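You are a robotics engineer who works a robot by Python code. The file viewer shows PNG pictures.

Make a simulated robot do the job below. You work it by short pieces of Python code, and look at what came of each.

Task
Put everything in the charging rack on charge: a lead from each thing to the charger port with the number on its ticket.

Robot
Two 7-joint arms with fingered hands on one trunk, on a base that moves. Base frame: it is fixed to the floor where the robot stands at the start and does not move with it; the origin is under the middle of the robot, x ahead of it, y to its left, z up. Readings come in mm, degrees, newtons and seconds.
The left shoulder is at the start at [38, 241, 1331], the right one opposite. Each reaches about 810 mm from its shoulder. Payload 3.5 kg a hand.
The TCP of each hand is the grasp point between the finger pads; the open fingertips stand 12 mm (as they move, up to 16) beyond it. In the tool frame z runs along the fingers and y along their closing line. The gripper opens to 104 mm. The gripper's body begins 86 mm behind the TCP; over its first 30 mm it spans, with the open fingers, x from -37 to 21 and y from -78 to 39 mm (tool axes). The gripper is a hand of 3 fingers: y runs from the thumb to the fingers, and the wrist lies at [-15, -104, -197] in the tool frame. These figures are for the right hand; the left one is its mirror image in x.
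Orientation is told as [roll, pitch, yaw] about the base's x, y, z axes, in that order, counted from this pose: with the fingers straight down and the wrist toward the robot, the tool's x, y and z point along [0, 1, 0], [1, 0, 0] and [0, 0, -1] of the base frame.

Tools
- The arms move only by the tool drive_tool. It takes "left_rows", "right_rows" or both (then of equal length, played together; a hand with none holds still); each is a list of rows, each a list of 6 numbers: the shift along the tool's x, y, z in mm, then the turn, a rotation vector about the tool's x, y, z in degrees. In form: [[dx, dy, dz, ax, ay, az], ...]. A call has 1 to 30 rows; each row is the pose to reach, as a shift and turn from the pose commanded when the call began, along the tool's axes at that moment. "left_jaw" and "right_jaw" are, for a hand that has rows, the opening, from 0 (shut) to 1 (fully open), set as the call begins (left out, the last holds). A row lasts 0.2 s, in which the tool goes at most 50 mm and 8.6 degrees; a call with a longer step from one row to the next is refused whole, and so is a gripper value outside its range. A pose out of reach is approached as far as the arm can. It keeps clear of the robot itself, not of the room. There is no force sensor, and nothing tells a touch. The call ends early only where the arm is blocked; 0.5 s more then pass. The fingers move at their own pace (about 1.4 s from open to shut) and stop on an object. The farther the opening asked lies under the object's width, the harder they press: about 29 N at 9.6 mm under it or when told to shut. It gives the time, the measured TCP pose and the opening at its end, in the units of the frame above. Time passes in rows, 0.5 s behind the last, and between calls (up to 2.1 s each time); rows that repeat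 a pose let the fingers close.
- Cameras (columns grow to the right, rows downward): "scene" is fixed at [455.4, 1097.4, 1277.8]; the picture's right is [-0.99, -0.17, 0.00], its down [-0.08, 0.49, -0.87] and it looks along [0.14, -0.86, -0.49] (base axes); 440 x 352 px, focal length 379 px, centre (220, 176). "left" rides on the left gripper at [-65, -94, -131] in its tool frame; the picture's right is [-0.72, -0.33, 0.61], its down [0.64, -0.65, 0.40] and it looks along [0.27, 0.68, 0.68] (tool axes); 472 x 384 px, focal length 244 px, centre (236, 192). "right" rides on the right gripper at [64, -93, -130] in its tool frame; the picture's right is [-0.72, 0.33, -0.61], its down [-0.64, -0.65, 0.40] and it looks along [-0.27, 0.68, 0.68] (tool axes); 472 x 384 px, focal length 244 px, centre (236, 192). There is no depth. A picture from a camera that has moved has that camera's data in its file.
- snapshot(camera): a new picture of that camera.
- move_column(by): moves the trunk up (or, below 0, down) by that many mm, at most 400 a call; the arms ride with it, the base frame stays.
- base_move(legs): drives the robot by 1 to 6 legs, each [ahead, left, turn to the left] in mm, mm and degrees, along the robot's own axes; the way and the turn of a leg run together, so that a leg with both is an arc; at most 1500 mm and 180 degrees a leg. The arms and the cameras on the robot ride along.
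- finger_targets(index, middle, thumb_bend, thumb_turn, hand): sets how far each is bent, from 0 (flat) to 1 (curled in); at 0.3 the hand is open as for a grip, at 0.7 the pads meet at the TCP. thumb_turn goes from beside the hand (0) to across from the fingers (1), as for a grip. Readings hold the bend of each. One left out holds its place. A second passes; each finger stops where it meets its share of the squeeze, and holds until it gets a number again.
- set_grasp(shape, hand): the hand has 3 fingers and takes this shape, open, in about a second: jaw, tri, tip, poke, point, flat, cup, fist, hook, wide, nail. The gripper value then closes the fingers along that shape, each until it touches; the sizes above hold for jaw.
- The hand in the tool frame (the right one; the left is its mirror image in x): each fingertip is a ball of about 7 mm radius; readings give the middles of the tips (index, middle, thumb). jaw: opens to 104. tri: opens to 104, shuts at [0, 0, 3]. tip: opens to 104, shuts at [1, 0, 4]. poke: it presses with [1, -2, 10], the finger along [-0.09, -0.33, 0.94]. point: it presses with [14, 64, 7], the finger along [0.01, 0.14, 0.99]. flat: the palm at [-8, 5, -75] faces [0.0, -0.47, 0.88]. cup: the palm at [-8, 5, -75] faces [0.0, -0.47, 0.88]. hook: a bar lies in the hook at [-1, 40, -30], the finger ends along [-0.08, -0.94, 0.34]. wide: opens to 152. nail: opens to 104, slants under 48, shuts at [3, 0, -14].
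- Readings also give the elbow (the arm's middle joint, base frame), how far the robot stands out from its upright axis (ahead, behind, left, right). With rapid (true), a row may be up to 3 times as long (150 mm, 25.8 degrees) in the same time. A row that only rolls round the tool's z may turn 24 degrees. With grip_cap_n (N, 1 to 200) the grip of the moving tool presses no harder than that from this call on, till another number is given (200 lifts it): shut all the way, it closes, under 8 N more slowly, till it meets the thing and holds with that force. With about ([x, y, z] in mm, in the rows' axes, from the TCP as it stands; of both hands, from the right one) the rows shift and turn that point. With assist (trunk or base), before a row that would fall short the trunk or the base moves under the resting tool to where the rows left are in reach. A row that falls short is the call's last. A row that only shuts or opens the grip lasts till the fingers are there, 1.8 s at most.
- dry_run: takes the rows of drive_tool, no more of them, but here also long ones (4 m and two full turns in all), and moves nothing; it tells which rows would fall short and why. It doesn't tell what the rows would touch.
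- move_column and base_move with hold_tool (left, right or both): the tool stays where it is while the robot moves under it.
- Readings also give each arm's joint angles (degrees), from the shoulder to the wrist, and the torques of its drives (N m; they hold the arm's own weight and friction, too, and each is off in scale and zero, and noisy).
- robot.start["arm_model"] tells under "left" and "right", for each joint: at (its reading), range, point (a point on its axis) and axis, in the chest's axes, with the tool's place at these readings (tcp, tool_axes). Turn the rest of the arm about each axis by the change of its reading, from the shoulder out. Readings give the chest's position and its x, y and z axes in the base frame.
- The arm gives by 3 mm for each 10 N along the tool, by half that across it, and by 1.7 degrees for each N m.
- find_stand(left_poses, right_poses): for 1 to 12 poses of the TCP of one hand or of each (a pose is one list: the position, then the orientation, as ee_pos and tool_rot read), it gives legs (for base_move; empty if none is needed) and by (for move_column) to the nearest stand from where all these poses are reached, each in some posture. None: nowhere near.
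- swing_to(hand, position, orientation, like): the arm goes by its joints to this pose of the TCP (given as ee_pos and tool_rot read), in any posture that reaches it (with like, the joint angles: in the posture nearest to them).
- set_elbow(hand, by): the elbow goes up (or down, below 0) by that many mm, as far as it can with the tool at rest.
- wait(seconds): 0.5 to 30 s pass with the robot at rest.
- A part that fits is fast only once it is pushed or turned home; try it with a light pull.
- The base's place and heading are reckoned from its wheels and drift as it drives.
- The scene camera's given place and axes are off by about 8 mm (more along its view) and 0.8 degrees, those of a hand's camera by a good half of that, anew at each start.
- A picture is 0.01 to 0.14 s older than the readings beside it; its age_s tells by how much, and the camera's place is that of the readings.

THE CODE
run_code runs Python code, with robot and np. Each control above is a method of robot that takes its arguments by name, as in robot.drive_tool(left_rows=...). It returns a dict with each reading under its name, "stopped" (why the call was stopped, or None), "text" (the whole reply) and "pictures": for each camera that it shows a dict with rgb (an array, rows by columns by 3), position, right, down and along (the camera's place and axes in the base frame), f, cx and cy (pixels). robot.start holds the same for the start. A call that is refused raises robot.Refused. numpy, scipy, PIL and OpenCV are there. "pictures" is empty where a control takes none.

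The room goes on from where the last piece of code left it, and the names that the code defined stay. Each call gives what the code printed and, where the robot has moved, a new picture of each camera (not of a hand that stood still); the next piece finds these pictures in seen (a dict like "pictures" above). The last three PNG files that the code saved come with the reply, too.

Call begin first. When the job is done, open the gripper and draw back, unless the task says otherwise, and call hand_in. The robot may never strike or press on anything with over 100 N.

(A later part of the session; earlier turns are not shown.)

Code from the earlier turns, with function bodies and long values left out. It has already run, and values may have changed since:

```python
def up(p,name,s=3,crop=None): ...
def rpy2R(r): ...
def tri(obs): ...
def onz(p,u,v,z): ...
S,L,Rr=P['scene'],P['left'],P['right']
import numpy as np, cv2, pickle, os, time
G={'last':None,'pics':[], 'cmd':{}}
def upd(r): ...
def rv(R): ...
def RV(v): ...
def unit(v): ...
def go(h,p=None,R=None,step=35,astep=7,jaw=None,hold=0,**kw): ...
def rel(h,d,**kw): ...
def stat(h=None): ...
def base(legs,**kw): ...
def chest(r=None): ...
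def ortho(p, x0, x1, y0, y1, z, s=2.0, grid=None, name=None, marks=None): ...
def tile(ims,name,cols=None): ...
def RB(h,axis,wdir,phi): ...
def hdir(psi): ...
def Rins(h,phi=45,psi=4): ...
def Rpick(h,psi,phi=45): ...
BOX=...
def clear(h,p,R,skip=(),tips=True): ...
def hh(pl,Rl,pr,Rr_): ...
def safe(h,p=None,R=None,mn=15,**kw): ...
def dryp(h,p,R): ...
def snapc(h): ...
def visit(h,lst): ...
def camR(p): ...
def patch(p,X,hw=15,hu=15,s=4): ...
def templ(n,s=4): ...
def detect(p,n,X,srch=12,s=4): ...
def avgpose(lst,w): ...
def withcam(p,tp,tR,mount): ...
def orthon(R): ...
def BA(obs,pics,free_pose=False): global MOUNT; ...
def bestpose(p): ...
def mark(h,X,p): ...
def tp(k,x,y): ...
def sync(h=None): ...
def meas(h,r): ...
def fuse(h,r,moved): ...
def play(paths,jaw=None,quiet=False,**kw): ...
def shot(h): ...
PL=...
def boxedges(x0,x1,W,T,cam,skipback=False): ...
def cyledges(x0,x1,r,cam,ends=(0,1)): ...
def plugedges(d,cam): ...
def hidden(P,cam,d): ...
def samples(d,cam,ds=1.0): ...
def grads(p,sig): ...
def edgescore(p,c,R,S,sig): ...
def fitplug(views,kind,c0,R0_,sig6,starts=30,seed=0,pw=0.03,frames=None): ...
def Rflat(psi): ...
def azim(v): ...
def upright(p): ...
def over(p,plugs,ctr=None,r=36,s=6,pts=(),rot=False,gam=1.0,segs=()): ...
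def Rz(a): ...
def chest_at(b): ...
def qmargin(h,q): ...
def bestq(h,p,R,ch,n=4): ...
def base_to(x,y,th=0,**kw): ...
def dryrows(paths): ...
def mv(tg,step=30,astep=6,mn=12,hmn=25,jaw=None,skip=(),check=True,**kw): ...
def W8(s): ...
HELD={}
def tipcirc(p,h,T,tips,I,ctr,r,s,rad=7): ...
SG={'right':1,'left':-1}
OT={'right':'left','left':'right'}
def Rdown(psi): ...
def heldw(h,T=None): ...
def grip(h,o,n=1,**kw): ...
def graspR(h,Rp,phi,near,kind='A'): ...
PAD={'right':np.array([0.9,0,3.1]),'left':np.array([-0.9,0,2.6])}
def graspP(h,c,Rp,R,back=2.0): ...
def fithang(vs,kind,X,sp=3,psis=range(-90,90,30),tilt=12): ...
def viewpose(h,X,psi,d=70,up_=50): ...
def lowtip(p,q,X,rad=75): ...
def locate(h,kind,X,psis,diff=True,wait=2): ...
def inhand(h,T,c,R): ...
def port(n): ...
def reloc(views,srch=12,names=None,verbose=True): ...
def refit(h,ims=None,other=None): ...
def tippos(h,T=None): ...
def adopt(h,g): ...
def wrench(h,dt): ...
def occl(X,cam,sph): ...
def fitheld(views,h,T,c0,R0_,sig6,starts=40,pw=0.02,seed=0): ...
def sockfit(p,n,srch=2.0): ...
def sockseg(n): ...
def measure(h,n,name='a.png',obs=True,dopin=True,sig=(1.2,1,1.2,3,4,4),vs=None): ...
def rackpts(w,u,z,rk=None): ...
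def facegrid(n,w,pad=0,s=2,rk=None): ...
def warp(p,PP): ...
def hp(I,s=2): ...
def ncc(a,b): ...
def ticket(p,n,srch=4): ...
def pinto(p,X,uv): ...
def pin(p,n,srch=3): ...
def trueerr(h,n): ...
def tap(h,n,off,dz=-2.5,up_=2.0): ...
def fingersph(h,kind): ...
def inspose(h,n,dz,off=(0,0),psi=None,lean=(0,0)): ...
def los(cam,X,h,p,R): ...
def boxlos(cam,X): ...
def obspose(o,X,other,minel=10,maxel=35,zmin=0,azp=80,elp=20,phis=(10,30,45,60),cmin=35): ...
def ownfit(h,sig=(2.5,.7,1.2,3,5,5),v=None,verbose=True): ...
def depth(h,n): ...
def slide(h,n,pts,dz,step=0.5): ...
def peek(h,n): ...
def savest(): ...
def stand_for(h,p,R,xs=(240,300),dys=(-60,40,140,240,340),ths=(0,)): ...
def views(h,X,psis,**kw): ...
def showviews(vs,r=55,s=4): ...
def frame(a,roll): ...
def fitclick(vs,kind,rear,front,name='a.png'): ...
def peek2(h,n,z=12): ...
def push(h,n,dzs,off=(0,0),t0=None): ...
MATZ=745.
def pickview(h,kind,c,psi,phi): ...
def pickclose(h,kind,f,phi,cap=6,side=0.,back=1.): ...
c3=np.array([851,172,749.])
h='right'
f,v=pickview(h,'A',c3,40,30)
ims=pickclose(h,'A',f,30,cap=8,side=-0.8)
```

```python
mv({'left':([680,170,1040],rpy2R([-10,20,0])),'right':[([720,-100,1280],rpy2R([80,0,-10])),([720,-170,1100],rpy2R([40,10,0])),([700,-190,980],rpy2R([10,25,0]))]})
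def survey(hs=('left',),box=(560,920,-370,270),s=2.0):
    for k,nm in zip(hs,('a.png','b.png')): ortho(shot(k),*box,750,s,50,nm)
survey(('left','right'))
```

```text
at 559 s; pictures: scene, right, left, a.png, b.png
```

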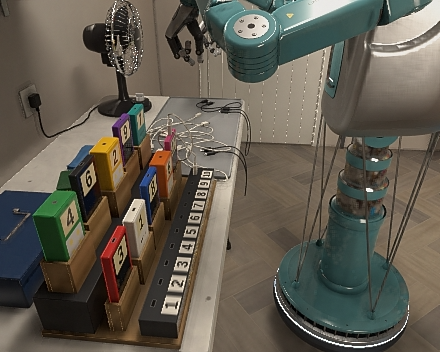

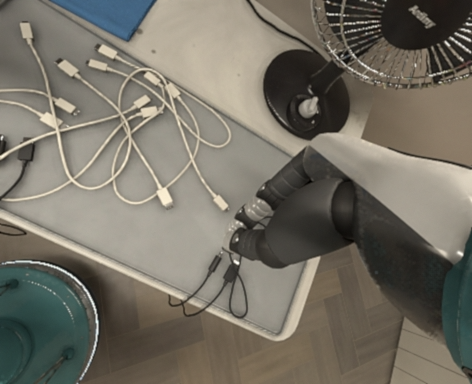

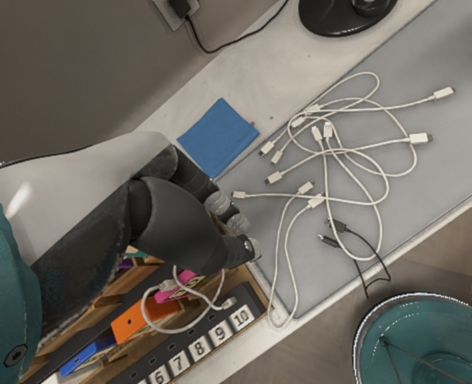

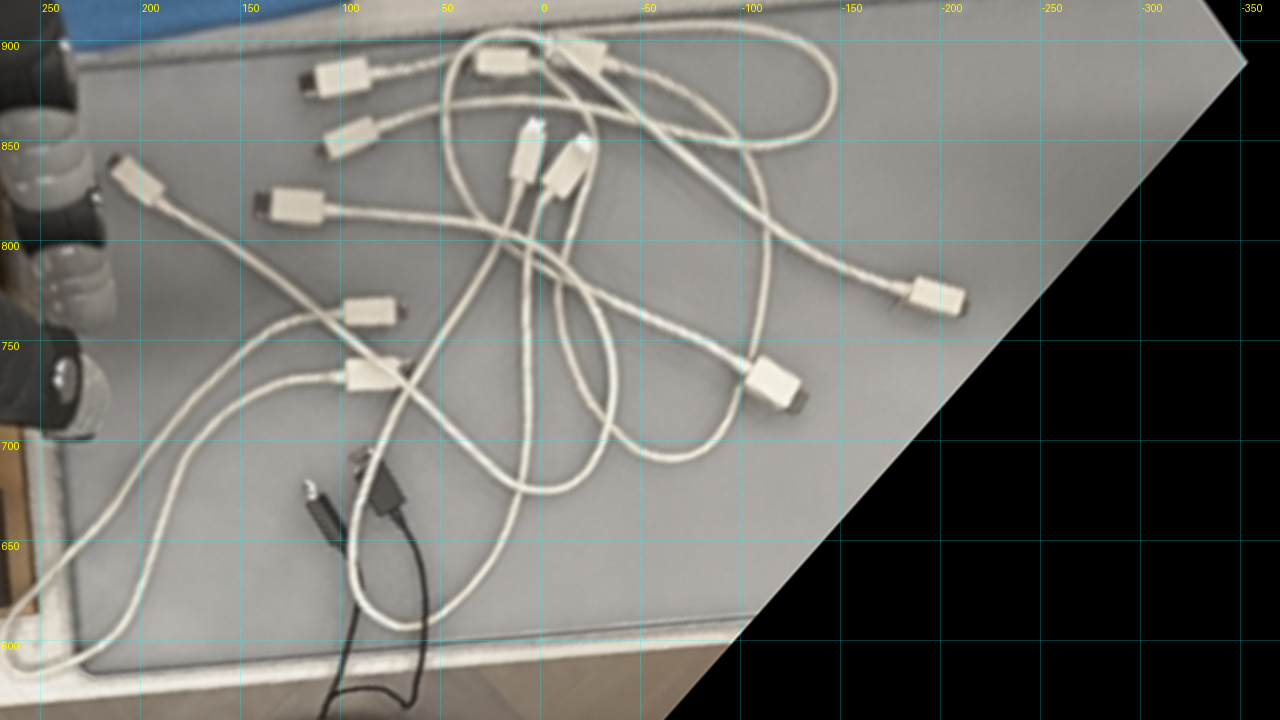

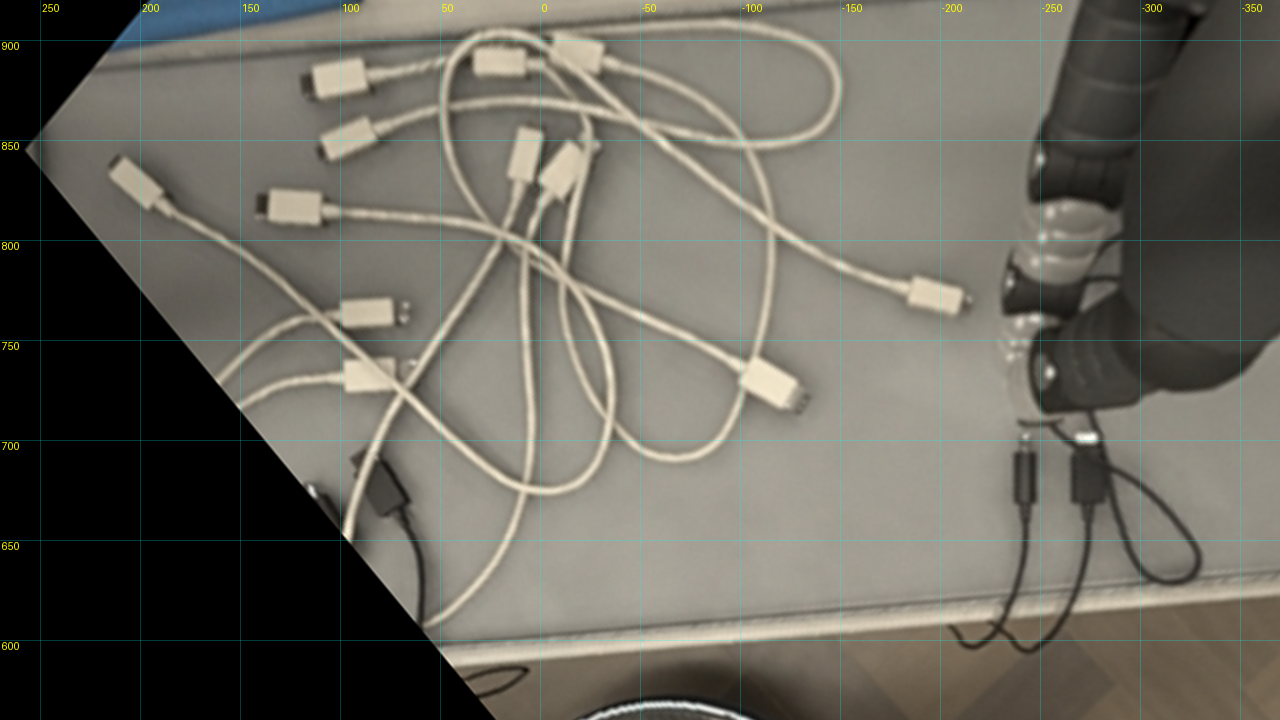

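```python
lib20=r'''
def nailview(h,kind,c,psi):
    c=np.array([c[0],c[1],MATZ+PL[kind]['T']/2]);R=Rpick(h,psi,0)
    if G['last'][h+'_shape']!='nail': upd(robot.set_grasp(shape='nail',hand=h))
    mv({h:[(c+[0,0,110],R),(c+[0,0,25]-30*hdir(psi),R)]},jaw={h:(PL[kind]['W']+10)/104},mn=5);v=shot(h)
    f=fitplug([v],kind,c,Rflat(psi),[3,3,0,0,0,6],40);print('plug',f[0],round(azim(f[1][:,0]),1),f[2]);return f,v
def nailclose(h,kind,f,cap=5,side=0.,back=0.,cap2=None,z=0.):
    psi=azim(f[1][:,0]);R=Rpick(h,psi,0);c=f[0]-back*f[1][:,0]+side*f[1][:,1];c[2]=MATZ+z;tg=c-R@np.array([SG[h]*2.5,-.5,-7.])
    mv({h:(tg+[0,0,20],R)},mn=-20,step=10);go(h,tg+[0,0,4],R,step=4)
    G['contact'][h]=True;t0=np.array(G['last'][h+'_joint torques'])
    r=go(h,tg+[0,0,-0.5],R,step=1.5);print('touch err',(G['meas'][h][0]-G['cmd'][h][0]).round(1),'F',wrench(h,np.array(r[h+'_joint torques'])-t0).round(0));v0=shot(h)
    r=grip(h,0.0,grip_cap_n=cap);print(G['last'][h+'_opening'],G['last'][h+'_fingertips'][0::2])
    r=rel(h,[0,0,32],step=8);G['contact'][h]=False;print(r[h+'_opening'],r[h+'_fingertips'][0::2]);v=shot(h)
    return [over(v0,[(kind,f[0],f[1])],r=36,s=5,gam=.8),over(v,[(kind,f[0]+[0,0,32],f[1])],r=36,s=5,gam=.8)]
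'''
open('/workdir/lib20.py','w').write(lib20); exec(lib20)
c3=np.array([817,122,749.]);b=stand_for('right',c3,Rpick('right',88,0))
mv({'left':([690,280,1180],rpy2R([-60,0,0]))})
base_to(*b);f,v=nailview(h,'A',c3,88);over(v,[('A',f[0],f[1])],r=45,s=5).save('a.png')
```

```text
stand (30, (240, np.float64(162.0), 0), array([  70,    7, -103,   60,   31,  -53,   86]))
plug [816.48 122.39 748.9 ] 86.8 2.65
at 567 s; pictures: scene, right, left, a.png
```

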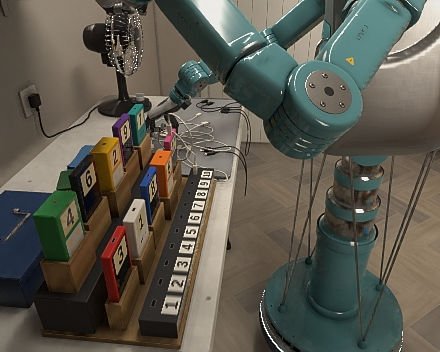

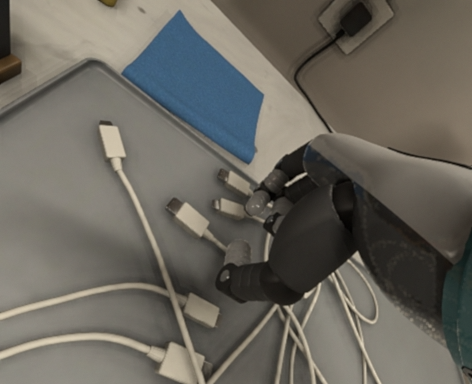

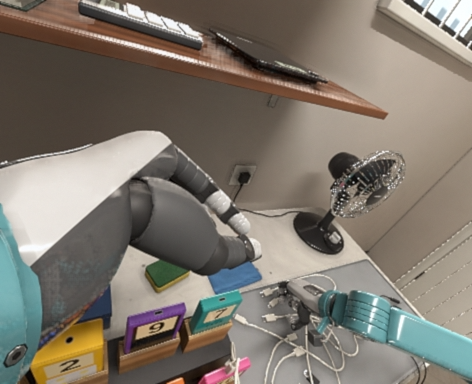

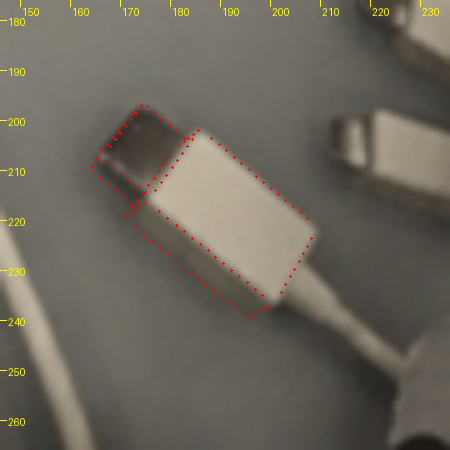

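```python
ims=nailclose(h,'A',f)
for cap in (15,):
    r=grip(h,0.0,grip_cap_n=cap);W8(2);v=shot(h);print(cap,G['last']['right_opening'],G['last']['right_fingertips'][0::2])
    g=fitplug([v],'A',f[0]+[0,0,32],f[1],[1.5,.6,2,8,5,5],20);print(v['T'][1].T@(g[0]-v['T'][0]),(v['T'][1].T@g[1])[:,:2].T.round(2).tolist(),g[2])
    ims.append(over(v,[('A',g[0],g[1])],r=36,s=5,gam=.8))
tile(ims,'a.png')
```

```text
touch err [-0.5  0.  -0.1] F [-1. -1.  1.]
11.8 [[2.5, 12.4, -14.8], [2.7, -15.0, -14.9]]
11.1 [[3.0, 11.9, -12.6], [2.7, -15.0, -14.9]]
15 8.8 [[4.0, 10.4, -12.7], [2.7, -15.0, -14.9]]
[ 2.74 -0.59 -8.35] [[1.0, 0.04, 0.07], [0.04, -1.0, -0.08]] 2.0
at 576 s; pictures: scene, right, a.png
```

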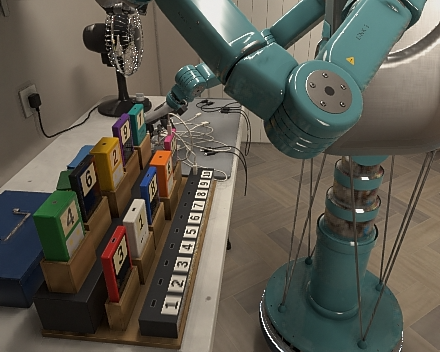

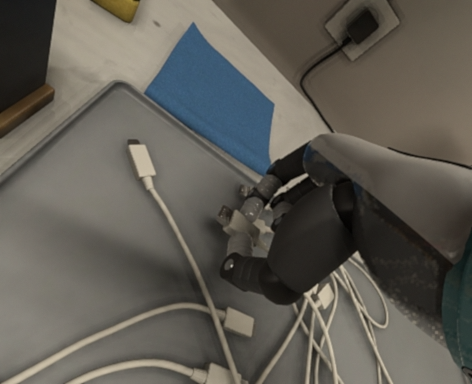

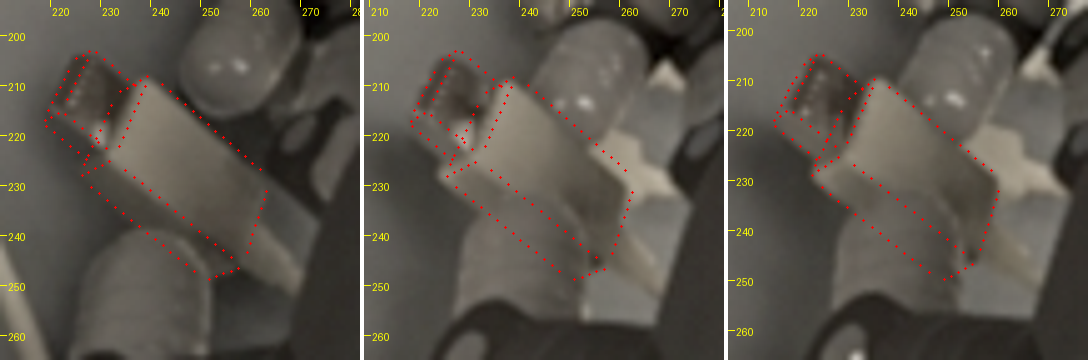

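```python
rel(h,[0,0,-31],step=6);grip(h,0.25);G['contact'][h]=True
t0=np.array(G['last'][h+'_joint torques'])
for i in range(3):
    r=rel(h,[0,0,-1.5]);print(G['cmd'][h][0][2].round(1),(G['meas'][h][0]-G['cmd'][h][0]).round(1),wrench(h,np.array(r[h+'_joint torques'])-t0).round(0),r['right_fingertips'][0::2])
v0=shot(h);r=grip(h,0.0,grip_cap_n=5);print(r['right_opening'],r['right_fingertips'][0::2])
r=rel(h,[0,0,34],step=8);G['contact'][h]=False;ims=[over(v0,[('A',f[0],f[1])],r=36,s=5,gam=.8)]
for cap in (5,15):
    r=grip(h,0.0,grip_cap_n=cap);W8(2);v=shot(h);print(cap,G['last']['right_opening'],G['last']['right_fingertips'][0::2])
    g=fitplug([v],'A',f[0]+[0,0,32],f[1],[1.5,.6,2,8,5,5],20);print(v['T'][1].T@(g[0]-v['T'][0]),(v['T'][1].T@g[1])[:,:2].T.round(2).tolist(),g[2])
    ims.append(over(v,[('A',g[0],g[1])],r=36,s=5,gam=.8))
tile(ims,'a.png')
```

```text
737.7 [ 1.4 -0.7 -0.5] [-0. -1.  1.] [[1.8, 21.2, -13.9], [2.0, -21.2, -14.7]]
736.2 [-1.4  0.4  1. ] [-1. -1.  5.] [[2.2, 19.3, -14.0], [2.0, -21.2, -14.7]]
734.7 [-1.2  0.7  2.4] [-2. -1.  6.] [[2.2, 19.3, -14.0], [2.0, -21.2, -14.7]]
16.4 [[2.8, 13.2, -13.2], [1.8, -16.2, -15.1]]
5 11.2 [[3.2, 11.3, -13.4], [3.5, -14.5, -15.1]]
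[  3.28  -0.74 -10.56] [[1.0, 0.03, 0.02], [0.03, -1.0, -0.08]] 2.07
15 9.8 [[3.2, 11.3, -13.4], [3.5, -14.5, -15.1]]
[ 2.89 -0.9  -9.89] [[1.0, 0.07, 0.04], [0.07, -0.99, -0.08]] 1.99
at 587 s; pictures: scene, a.png
```

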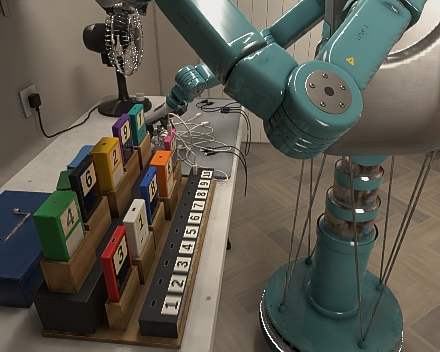

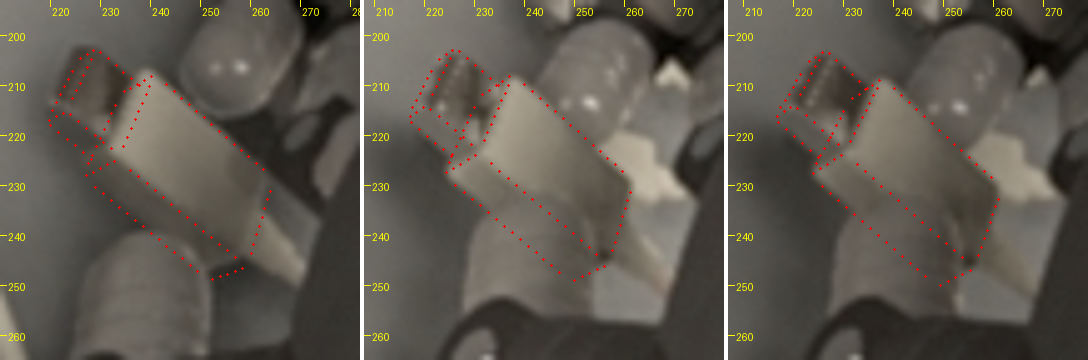

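```python
def seat(h,kind,g0):
    v=shot(h);T=v['T'];g=fitplug([v],kind,T[0]+T[1]@g0[0],T[1]@g0[1],[1.2,.5,1.5,5,4,4],14);c=T[1].T@(g[0]-T[0]);R=T[1].T@g[1]
    print(c.round(1),R[:,0].round(2),g[2],G['last'][h+'_opening'],G['last'][h+'_fingertips'][0::2]);return (c,R),over(v,[(kind,g[0],g[1])],r=30,s=5,gam=.8)
gh=(v['T'][1].T@(g[0]-v['T'][0]),v['T'][1].T@g[1]);ims=[]
mv({h:([800,70,860],Rpick(h,85,0))},step=12,mn=0);gh,I=seat(h,'A',gh);ims.append(I)
W8(20);gh,I=seat(h,'A',gh);ims.append(I)
mv({h:([780,40,930],Rpick(h,85,30))},step=12,mn=0);W8(5);gh,I=seat(h,'A',gh);ims.append(I)
tile(ims,'a.png')
```

```text
[  2.9  -0.8 -10.2] [1.   0.09 0.03] 1.79 9.7 [[3.2, 11.3, -13.4], [3.5, -14.5, -15.1]]
[  4.6  -0.6 -10.4] [ 0.99  0.12 -0.  ] 1.81 8.9 [[3.6, 10.9, -13.4], [3.8, -14.4, -14.3]]
[ 4.  -0.8 -9.2] [ 0.99  0.16 -0.02] 1.81 8.6 [[3.6, 10.9, -13.4], [5.1, -13.8, -15.0]]
at 616 s; pictures: scene, right, a.png
```

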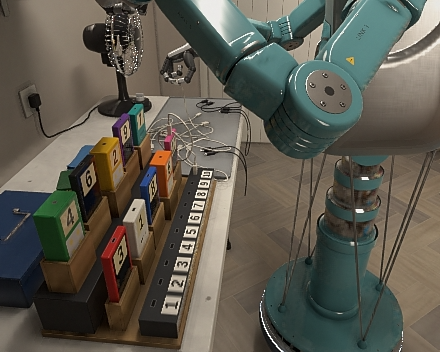

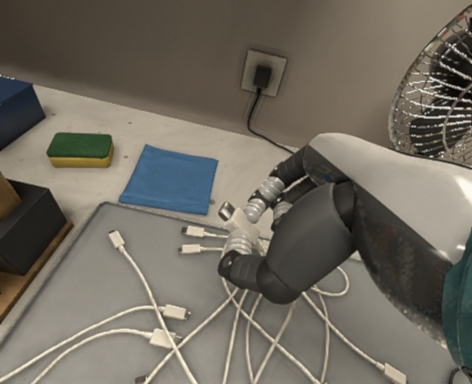

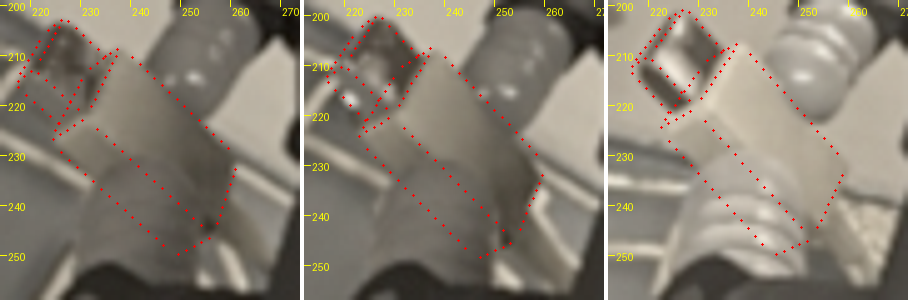

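```python
base([[-45,-110,0]],hold_tool='right')
mv({'left':[([680,280,1100],Rpick('left',-140,45)),([600,170,980],Rins('left',45,-15))],h:[([750,20,1100],rpy2R([60,0,-15])),([720,10,1250],rpy2R([85,0,-5]))]},step=25)
mv({h:([680,10,1420],rpy2R([90,0,0]))},step=12);stat();W8(1.5);l=shot('left');up(l,'a.png',2,crop=(150,0,472,300))
```

```text
left [598.5 170.5 981.9] [  45.1   -0.2 -105. ] open 5.8 err [-0.46  0.28  0.56] [-0.04  0.06  0.15] q [ 23.  47. -27. 138.  63. -60. -65.]
right [ 679.7   10.3 1419.3] [90.3 -0.2  0. ] open 8.7 err [-0.14  0.14 -0.32] [ 0.14 -0.09  0.  ] q [ 75.  20. -16. 114.  63. -71. 102.]
base [195.0, 44.8, 0.9] chest [238.2, 48.5, 1223.6] [0.9935, 0.011, -0.1133] out [535.0, 240.0, 526.0, 404.0] t 628.6
at 630 s; pictures: scene, right, left, a.png
```

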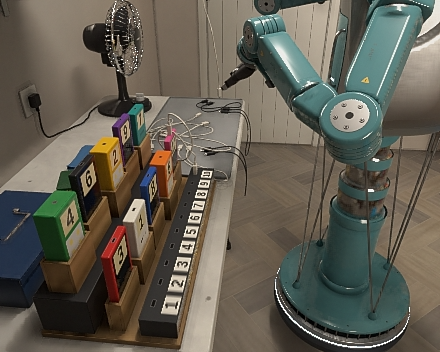

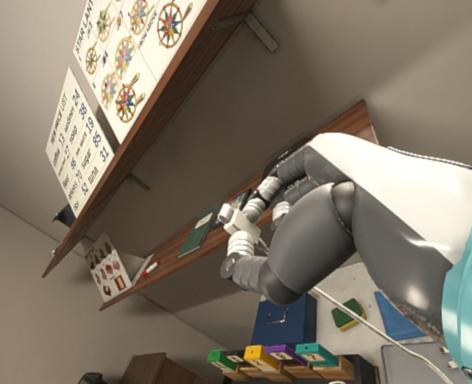

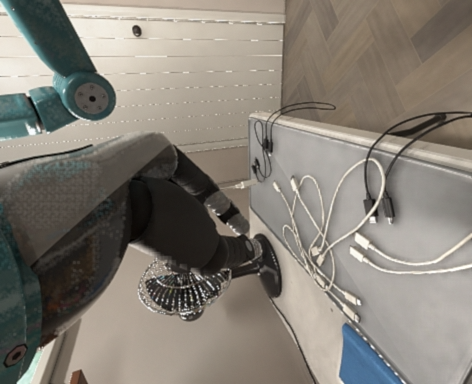

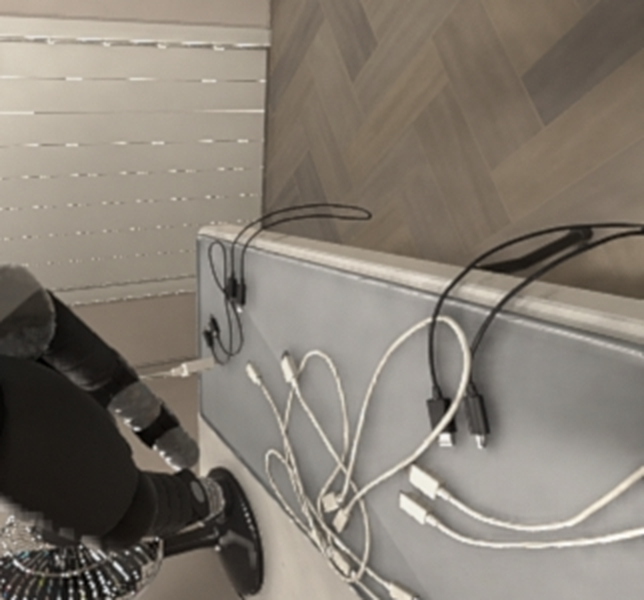

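```python
X,e=tri([(l,247,183.5),(S,220,92)]);print(X,e,onz(l,247,183.5,900))
vs=views('left',X,(-35,35),up_=55);showviews(vs)
```

```text
[631.6   31.86 934.63] [8.77, 4.01] [660.55 -24.94 900.  ]
Traceback (most recent call last):
  File "code112", line 3, in <module>
    vs=views('left',X,(-35,35),up_=55);showviews(vs)
Exception: dry: left hand would fall short: row 9 (row 9: the arm would meet the robot's body; short by 9.0 mm and 8.0 degrees; the last pose is in reach with the trunk moved by 100.0 mm; with assist the robot looks for a place from which the rows are in reach)
at 635 s; pictures: scene, left
```

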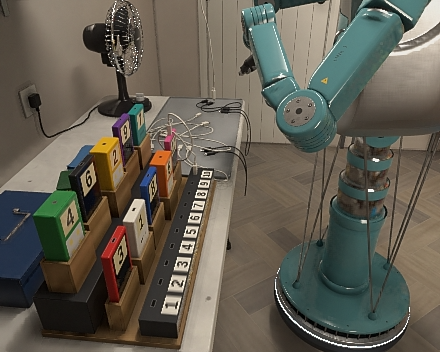

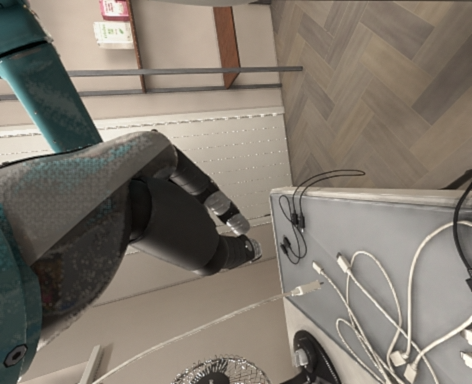

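```python
v0=shot('left');X,e=tri([(l,247,183.5),(v0,310,288)]);print(X,e)
base([[-50,0,0]],hold_tool='both');upd(robot.set_elbow(hand='left',by=100));sync('left')
vs=views('left',X,(-35,35),up_=55);showviews(vs)
```

```text
[609.64  79.62 944.62] [4.72, 7.15]
at 645 s; pictures: scene, left, a.png
```

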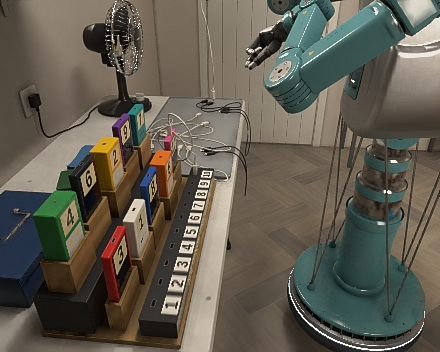

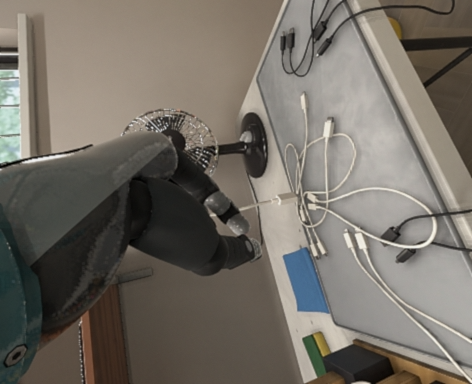

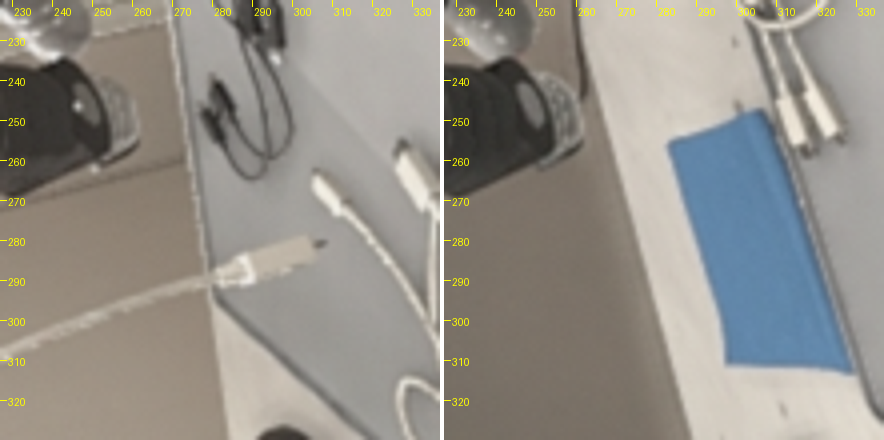

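```python
X,e=tri([(vs[0],297,284),(vs[1],287,199)]);print(X,e)
vs=views('left',X,(35,-35),up_=55);W8(.5);v2=shot('left');showviews(vs+[v2],r=36,s=5);print(G['last']['right_opening'])
```

```text
[671.2   -0.33 895.99] [0.45, 0.49]
8.7
at 653 s; pictures: scene, left, a.png
```

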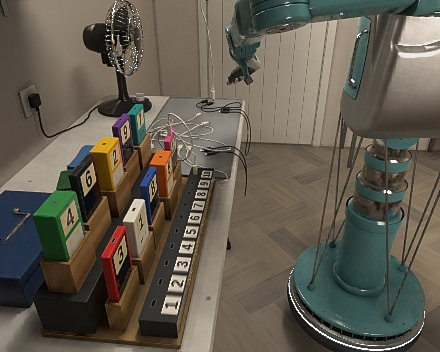

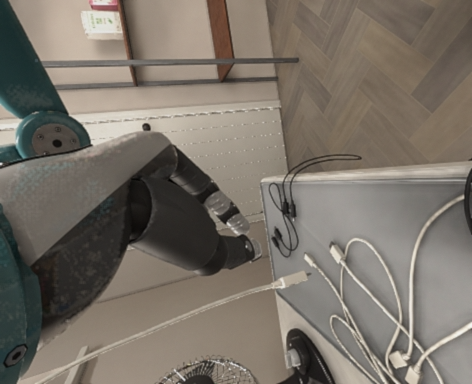

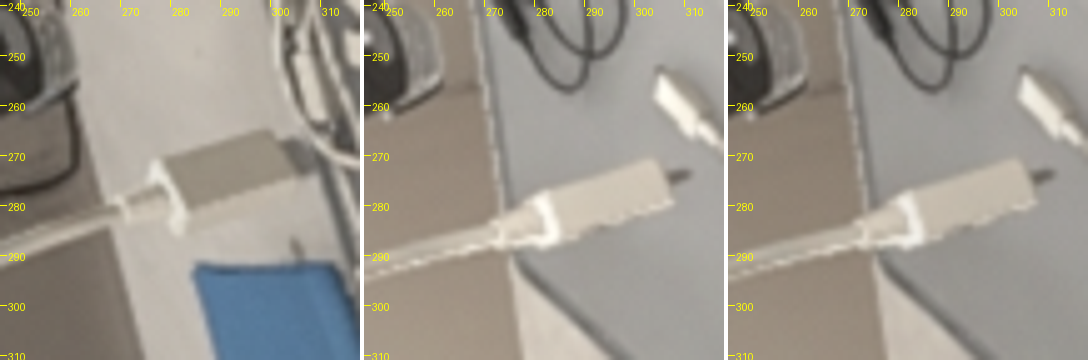

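```python
lib21=r'''
def approach(h,kind,f,shape,phi,fwd=None):
    near=Rins(h,phi,0);R=graspR(h,f[1],phi,near,kind)
    if shape=='tri': p=f[0]-(6.5 if fwd is None else fwd)*f[1][:,0]-R@np.array([0,0,3.4])
    else: p=f[0]-(2 if fwd is None else fwd)*f[1][:,0]-R@PAD[h]
    n=R[:,2]-f[1][:,0]*(f[1][:,0]@R[:,2]);n=unit(n)
    mv({h:(p-55*n,R)})
    if G['last'][h+'_shape']!=shape: upd(robot.set_grasp(shape=shape,hand=h))
    grip(h,(PL[kind]['W']+17)/104);mv({h:(p,R)},step=8);W8(1);a=shot(h)
    g=fitplug([a],kind,f[0],f[1],[1.5,1.2,1.2,4*(kind!='B'),2.5,2.5],20);print('pred',inhand(h,a['T'],f[0],f[1]),'\nseen',inhand(h,a['T'],g[0],g[1]),g[2])
    return g,over(a,[(kind,g[0],g[1])],r=32,s=5,gam=.8)
def closeon(h,kind,g,caps=(5,200)):
    T=G['cmd'][h];HELD[h]=(kind,T[1].T@(g[0]-T[0]),T[1].T@g[1])
    for cap in caps: grip(h,0.0,grip_cap_n=cap);W8(.5)
    v=ownfit(h,(1.5,.5,1,2,2,3));print(G['last'][h+'_opening'],G['last'][h+'_fingertips'])
    return over(v,[heldw(h,v['T'])],r=32,s=5,gam=.8)
'''
open('/workdir/lib21.py','w').write(lib21); exec(lib21)
f=fitclick(vs,'C',[(279,278),(282,282.5)],[(302,271),(305.5,276)],None);ims=[over(p,[('C',f[0],f[1])],r=26,s=6) for p in vs]
g,I=approach('left','C',f,'tri',0);tile(ims+[I],'a.png')
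```

```text
C L 25.9 [0.62, 0.61] [0.62, 0.6] c [675.38  -0.72 895.73] axis [ 0.    0.01 -1.  ] az 40 [1.86, 1.54, 1.6, 1.7, 2.01, 1.98] 2.07
pred {'fwd': 6.2, 'y': -0.0, 'n': 0.4, 'phi': 0.2, 'skew': 0.0, 'roll': 0.3} 
seen {'fwd': 4.6, 'y': -0.9, 'n': 0.1, 'phi': 0.6, 'skew': 0.1, 'roll': 2.4} 2.15
at 663 s; pictures: scene, left, a.png
```

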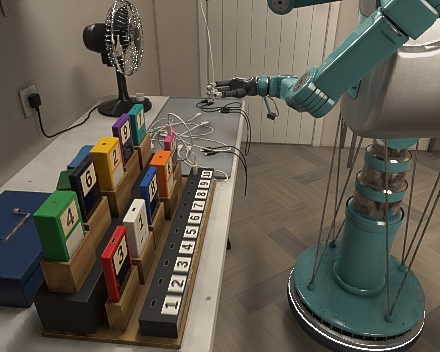

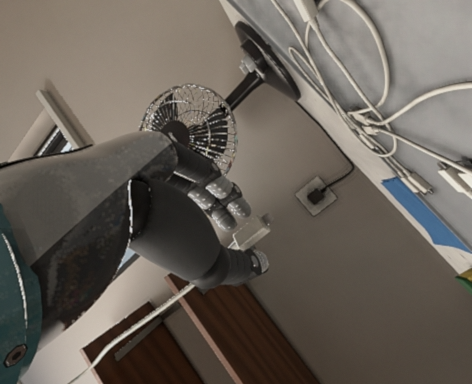

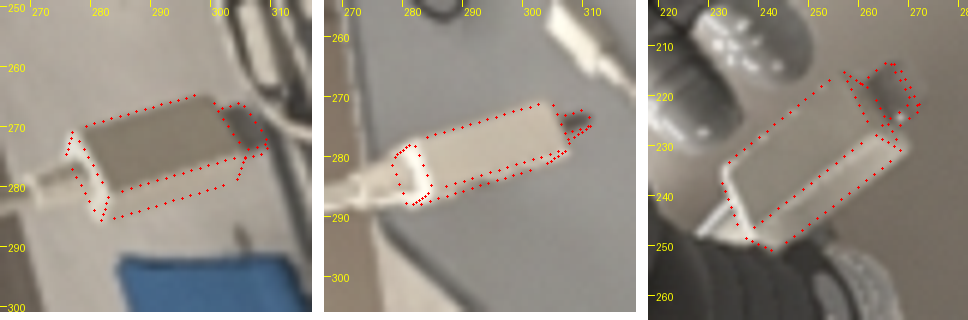

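```python
lib22=r'''
def TOP(h,dl=0,roll=90,z=1420,xr=530):
    b=G['last']['robot x, y, heading'];return np.array([b[0]+xr,b[1]-SG[h]*30,z]),rpy2R([SG[h]*roll,0,dl])
def swap(h,roll=90,lowphi=10,dl=0):
    """h holds the lower plug and goes up; the other hand comes down under it"""
    o=OT[h];s=SG[h];T=TOP(h,dl,roll);c=T[0];Y=np.array([0,1.,0]);Z=np.array([0,0,1.]);c0=c*[1,1,0]
    up_=[(c0-s*90*Y+970*Z,Rins(h,35,0)),(c0-s*140*Y+1060*Z,Rpick(h,s*150,45)),(c0-s*150*Y+1190*Z,Rpick(h,s*100,45)),(c0-s*80*Y+1330*Z,rpy2R([s*85,0,dl])),T]
    dn=[(c0+s*110*Y+1390*Z,None),(c0+s*190*Y+1310*Z,rpy2R([-s*80,0,0])),(c0+s*200*Y+1170*Z,Rpick(o,-s*100,45)),(c0+s*140*Y+1020*Z,Rpick(o,-s*155,45)),(c0+s*15*Y+[-10,0,915],Rins(o,lowphi,0))]
    mv({h:up_,o:dn},step=22)
def letgo(o):
    grip(o,0.35,grip_cap_n=200);p,R=G['cmd'][o];HELD.pop(o,None)
    mv({o:(p-60*unit(R[:,2]*[1,1,0]),R)},step=10)
    if G['last'][o+'_shape']!='tip': upd(robot.set_grasp(shape='tip',hand=o))
    grip(o,0.06)
'''
open('/workdir/lib22.py','w').write(lib22); exec(lib22)
I=closeon('left','C',g)
swap('left');stat();letgo('right');W8(5)
X=TOP('left')[0]-[0,0,520]
vs=views('right',X,(-30,35),up_=55)
l=ownfit('left',(1.5,.5,1,2,2,3))
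tile([I,over(l,[heldw('left',l['T'])],r=32,s=5,gam=.8)],'b.png');showviews(vs)
```

```text
left {'fwd': 5.3, 'y': -0.8, 'n': -0.4, 'phi': 3.3, 'skew': -5.9, 'roll': 2.6} 1.73
5.8 [[-11.5, 8.9, 4.2], [9.8, 9.9, 2.7], [0.6, -9.8, 1.9]]
left [ 678.3   81.1 1419. ] [-89.9   0.2  -0.2] open 0.0 err [ 1.09  0.49 -0.61] [ 0.06  0.12 -0.12] q [ 134.   45. -106.  102.  112.   -7.   96.]
right [666.3  64.2 914.4] [-79.8  -0.1  90. ] open 9.2 err [-0.05 -0.28 -0.15] [0.03 0.05 0.  ] q [ 22.  18. -52. 105. -22. -25. -39.]
base [146.5, 50.3, 0.8] chest [190.6, 48.3, 1222.7] [0.9934, 0.011, -0.1141] out [578.0, 240.0, 505.0, 380.0] t 682.8
left {'fwd': 4.3, 'y': -0.6, 'n': -0.8, 'phi': 2.5, 'skew': -7.1, 'roll': 3.0} 1.17
at 702 s; pictures: scene, right, left, b.png, a.png
```

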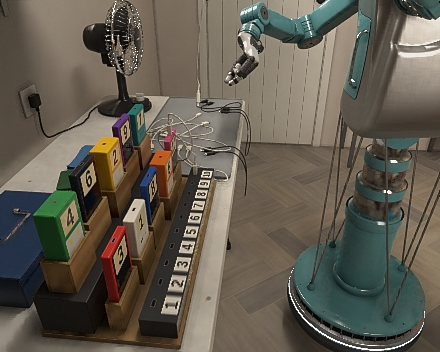

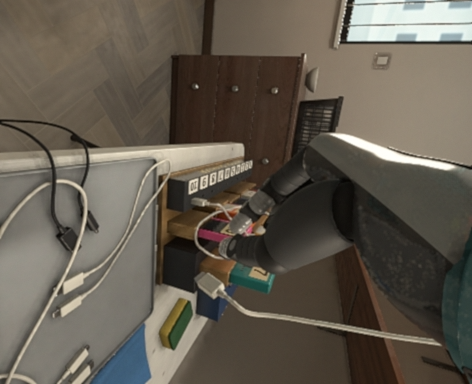

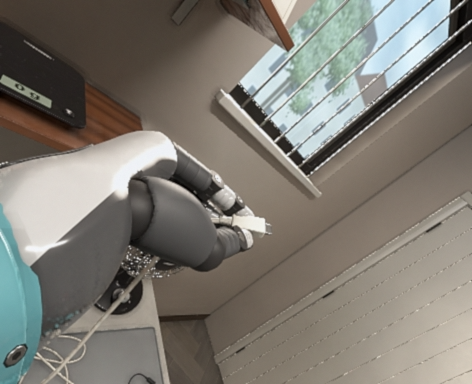

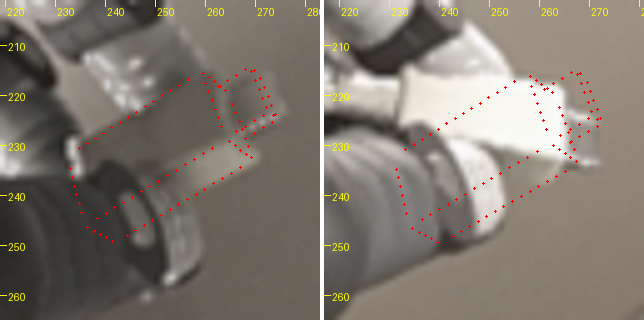

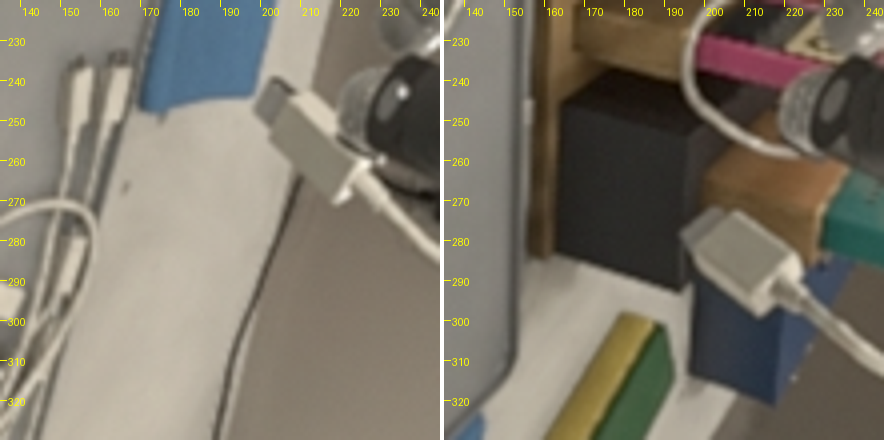

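```python
f=fitclick(vs,'A',[(221.5,266),(218.5,291)],[(206,249),(201,279)],None);ims=[over(p,[('A',f[0],f[1])],r=26,s=6) for p in vs]
try:
    g,I=approach('right','A',f,'tip',45);ims.append(I)
finally: tile(ims,'a.png')
```

```text
A L 26.4 [1.1, 1.11] [0.86, 0.83] c [694.12 104.   918.81] axis [ 0.    0.47 -0.88] az 33 [2.81, 2.36, 1.95, 2.32, 2.75, 2.83] 2.87
pred {'fwd': 1.1, 'y': 1.0, 'n': -0.1, 'phi': 45.1, 'skew': 0.1, 'roll': -0.1} 
seen {'fwd': 0.6, 'y': 1.2, 'n': 0.0, 'phi': 45.8, 'skew': 0.9, 'roll': 6.5} 2.74
at 707 s; pictures: scene, right, a.png
```

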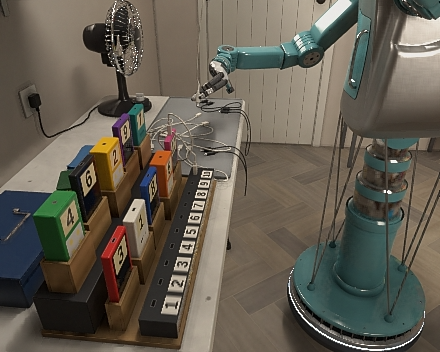

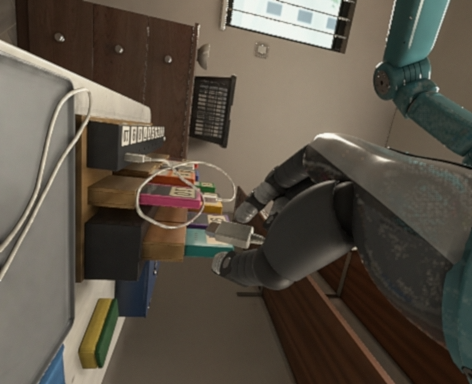

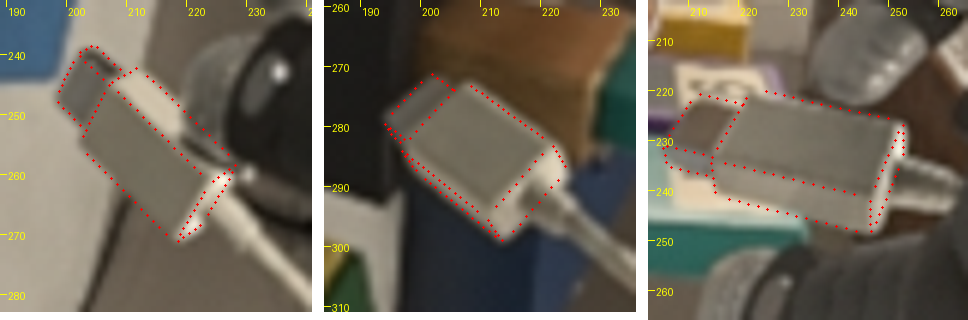

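```python
def trim(h,g,fwd=2.,phi=45,k=0.5):
    p0,Ra=G['cmd'][h];Rn=graspR(h,g[1],phi,Ra,'A');R=Ra@RV(k*rv(Ra.T@Rn));go(h,g[0]-fwd*g[1][:,0]-R@PAD[h],R,step=3)
trim('right',g);I=closeon('right','A',g,(4,12,25))
swap('right',roll=110,lowphi=35);stat();letgo('left');W8(5)
X=TOP('right')[0]-[0,0,520]
vs=views('left',X,(-35,30),up_=55)
l=ownfit('right',(1.5,.5,1,2,3,3))
tile([I,over(l,[heldw('right',l['T'])],r=32,s=5,gam=.8)],'b.png');showviews(vs)
```

```text
right {'fwd': 1.7, 'y': 0.4, 'n': -1.1, 'phi': 47.6, 'skew': -2.3, 'roll': 1.5} 2.35
9.3 [[1.2, 11.9, 4.1], [-9.2, -2.5, -59.1], [0.3, -12.8, 3.0]]
left [667.8  33.6 913.6] [ 55.2  -0.3 -89.9] open 0.0 err [ 0.72 -0.94 -0.77] [-0.17 -0.11  0.06] q [ 69.  28. -94. 108.   4. -42.   3.]
right [ 677.2   21.5 1420.1] [110.    0.1   0. ] open 9.2 err [0.44 0.75 0.06] [ 0.    0.06 -0.  ] q [ 65.  12. -16. 110.  54. -51. 104.]
base [146.4, 50.3, 0.8] chest [189.2, 48.3, 1222.7] [0.9934, 0.011, -0.1146] out [571.0, 240.0, 414.0, 359.0] t 726.6
right {'fwd': 2.8, 'y': 0.1, 'n': -0.2, 'phi': 45.0, 'skew': 0.4, 'roll': 1.1} 2.78
at 746 s; pictures: scene, right, left, b.png, a.png
```

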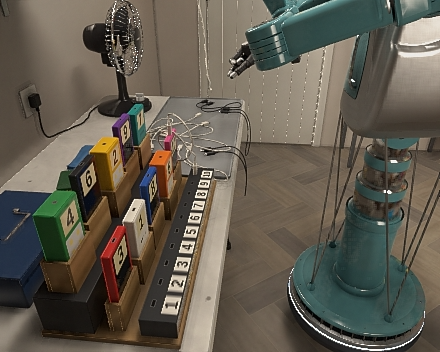

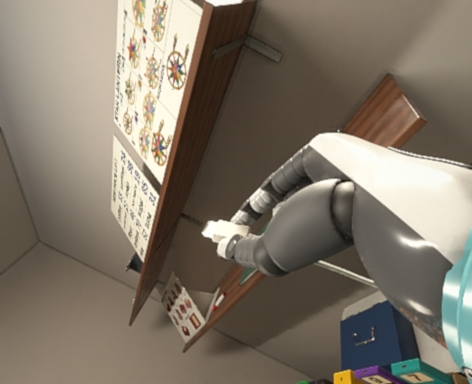

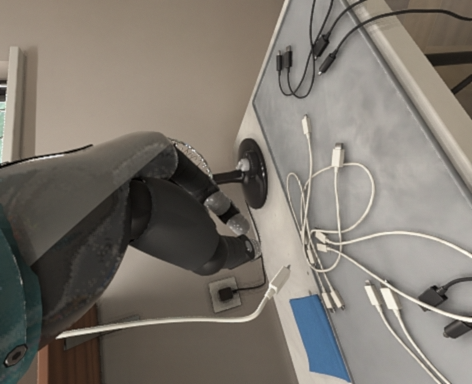

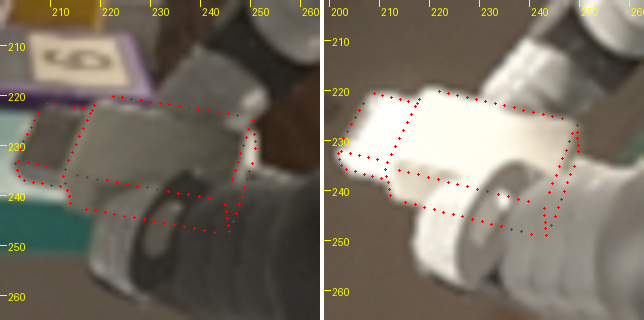

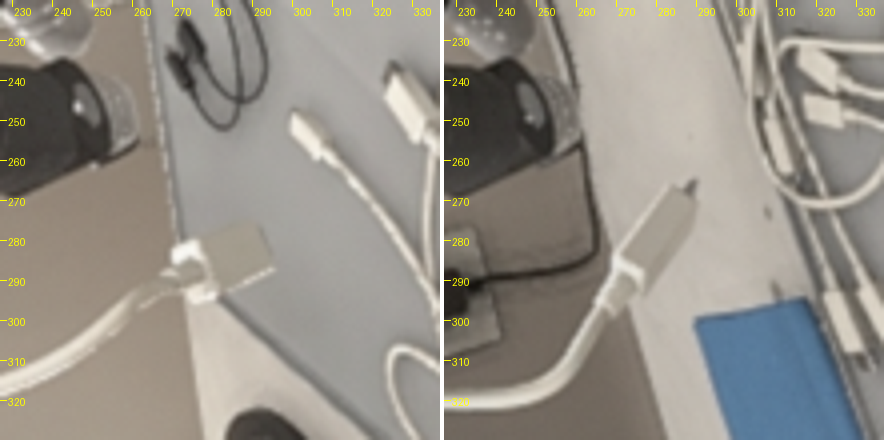

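```python
f=fitclick(vs,'C',[(276,287.5),(272.5,287.5)],[(292,282),(287,269)])
def options(h,f,phi=45,dls=(-45,-30,-15,0,15,30,45,60),kind='C'):
    o=OT[h];ch=chest();tp,tR=G['cmd'][o]
    for dl in dls:
        s='%d top %d:'%(dl,bestq(o,tp,Rz(dl)@tR,ch,3)[0])
        c=tp+Rz(dl)@(f[0]-tp);Rp=Rz(dl)@f[1]
        for k in (1,-1):
            R=RB(h,Rp[:,0],k*Rp[:,1],phi);m=bestq(h,c,R,ch,3)[0]
            if m>0: s+=' k%d z%s m%d'%(k,R[:,2].round(1),m)
        print(s)
options('left',f)
```

```text
C L 26.7 [0.85, 0.83] [0.9, 0.9] c [682.75  20.99 910.88] axis [ 0.29 -0.44 -0.85] az -53 [1.54, 1.63, 1.72, 1.67, 1.41, 1.56] 1.82
-45 top 22: k-1 z[ 0.   0.2 -1. ] m19
-30 top 21: k-1 z[-0.   0.2 -1. ] m18
-15 top 20: k1 z[ 0.3 -0.9 -0.2] m14 k-1 z[-0.1  0.2 -1. ] m13
0 top 34: k1 z[ 0.6 -0.8 -0.2] m44 k-1 z[-0.2  0.2 -1. ] m6
15 top 47: k1 z[ 0.7 -0.6 -0.2] m53
30 top 37: k1 z[ 0.9 -0.4 -0.2] m50
45 top 29: k1 z[ 1.  -0.2 -0.2] m44
60 top -1: k1 z[ 1.   0.1 -0.2] m40
at 746 s; pictures: a.png
```

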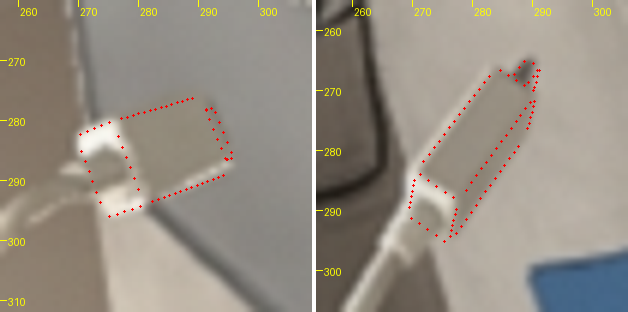

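```python
g,I=approach('left','C',f,'tip',45);I.save('a.png')
```

```text
Traceback (most recent call last):
  File "code120", line 2, in <module>
    g,I=approach('left','C',f,'tip',45);I.save('a.png')
        ~~~~~~~~^^^^^^^^^^^^^^^^^^^^^^^
Exception: clearance left (-27.4, 'loop10', 8)
at 746 s; pictures: none, as the robot has not moved
```

```python
def turn(h,f,dl,shift=(0,0,0),psis=(-35,30),kind='C'):
    o=OT[h];tp,tR=G['cmd'][o];sh=np.array(shift,float)
    mv({h:viewpose(h,f[0],0,d=120,up_=55)})
    mv({o:(tp+sh,Rz(dl)@tR)},step=8,astep=3);W8(6)
    c=tp+sh+Rz(dl)@(f[0]-tp);Rp=Rz(dl)@f[1];vs=views(h,c,psis,up_=55)
    g=fitplug(vs,kind,c,Rp,[4,4,4,8*(kind!='B'),5,5],90,pw=0.01);g=fitplug(vs,kind,g[0],g[1],[1,1,1,5*(kind!='B'),3,3],14,pw=0.01)
    print(g[0]-c,rv(Rp.T@g[1]),g[2]);return g,vs
f,vs=turn('left',f,30,(0,-40,0));tile([over(p,[('C',f[0],f[1])],r=30,s=6) for p in vs],'a.png')
```

```text
[6.35 6.58 0.62] [4.18 0.61 1.06] 1.91
at 764 s; pictures: scene, right, left, a.png
```

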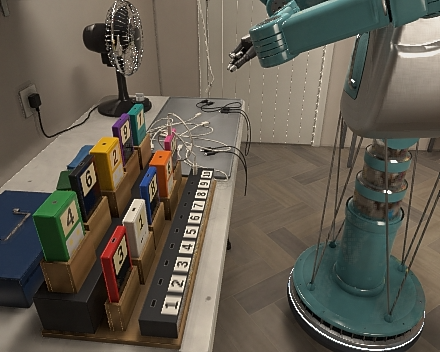

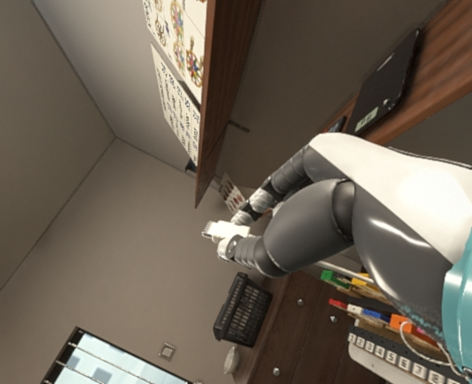

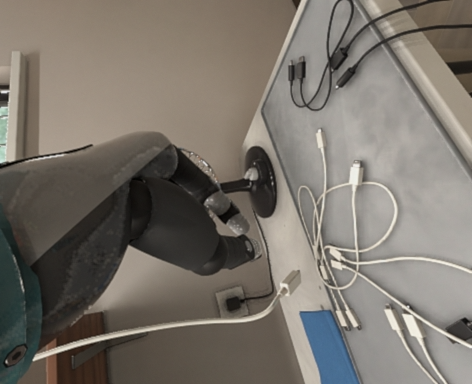

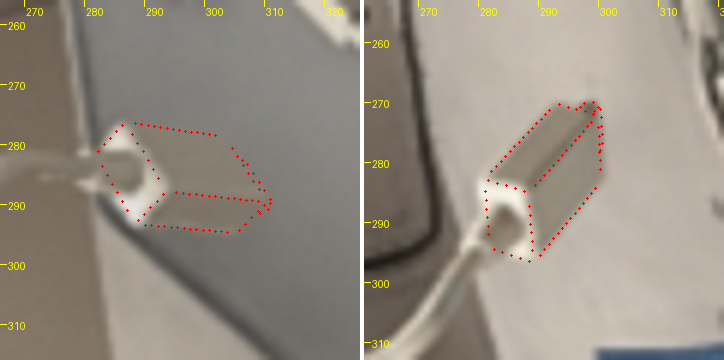

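```python
g,I=approach('left','C',f,'tip',45);I.save('a.png')
```

```text
pred {'fwd': 2.1, 'y': 0.6, 'n': -0.7, 'phi': 45.1, 'skew': 0.0, 'roll': -0.1} 
seen {'fwd': 2.9, 'y': 0.9, 'n': -0.3, 'phi': 44.9, 'skew': 0.5, 'roll': 4.5} 2.6
at 772 s; pictures: scene, left, a.png
```

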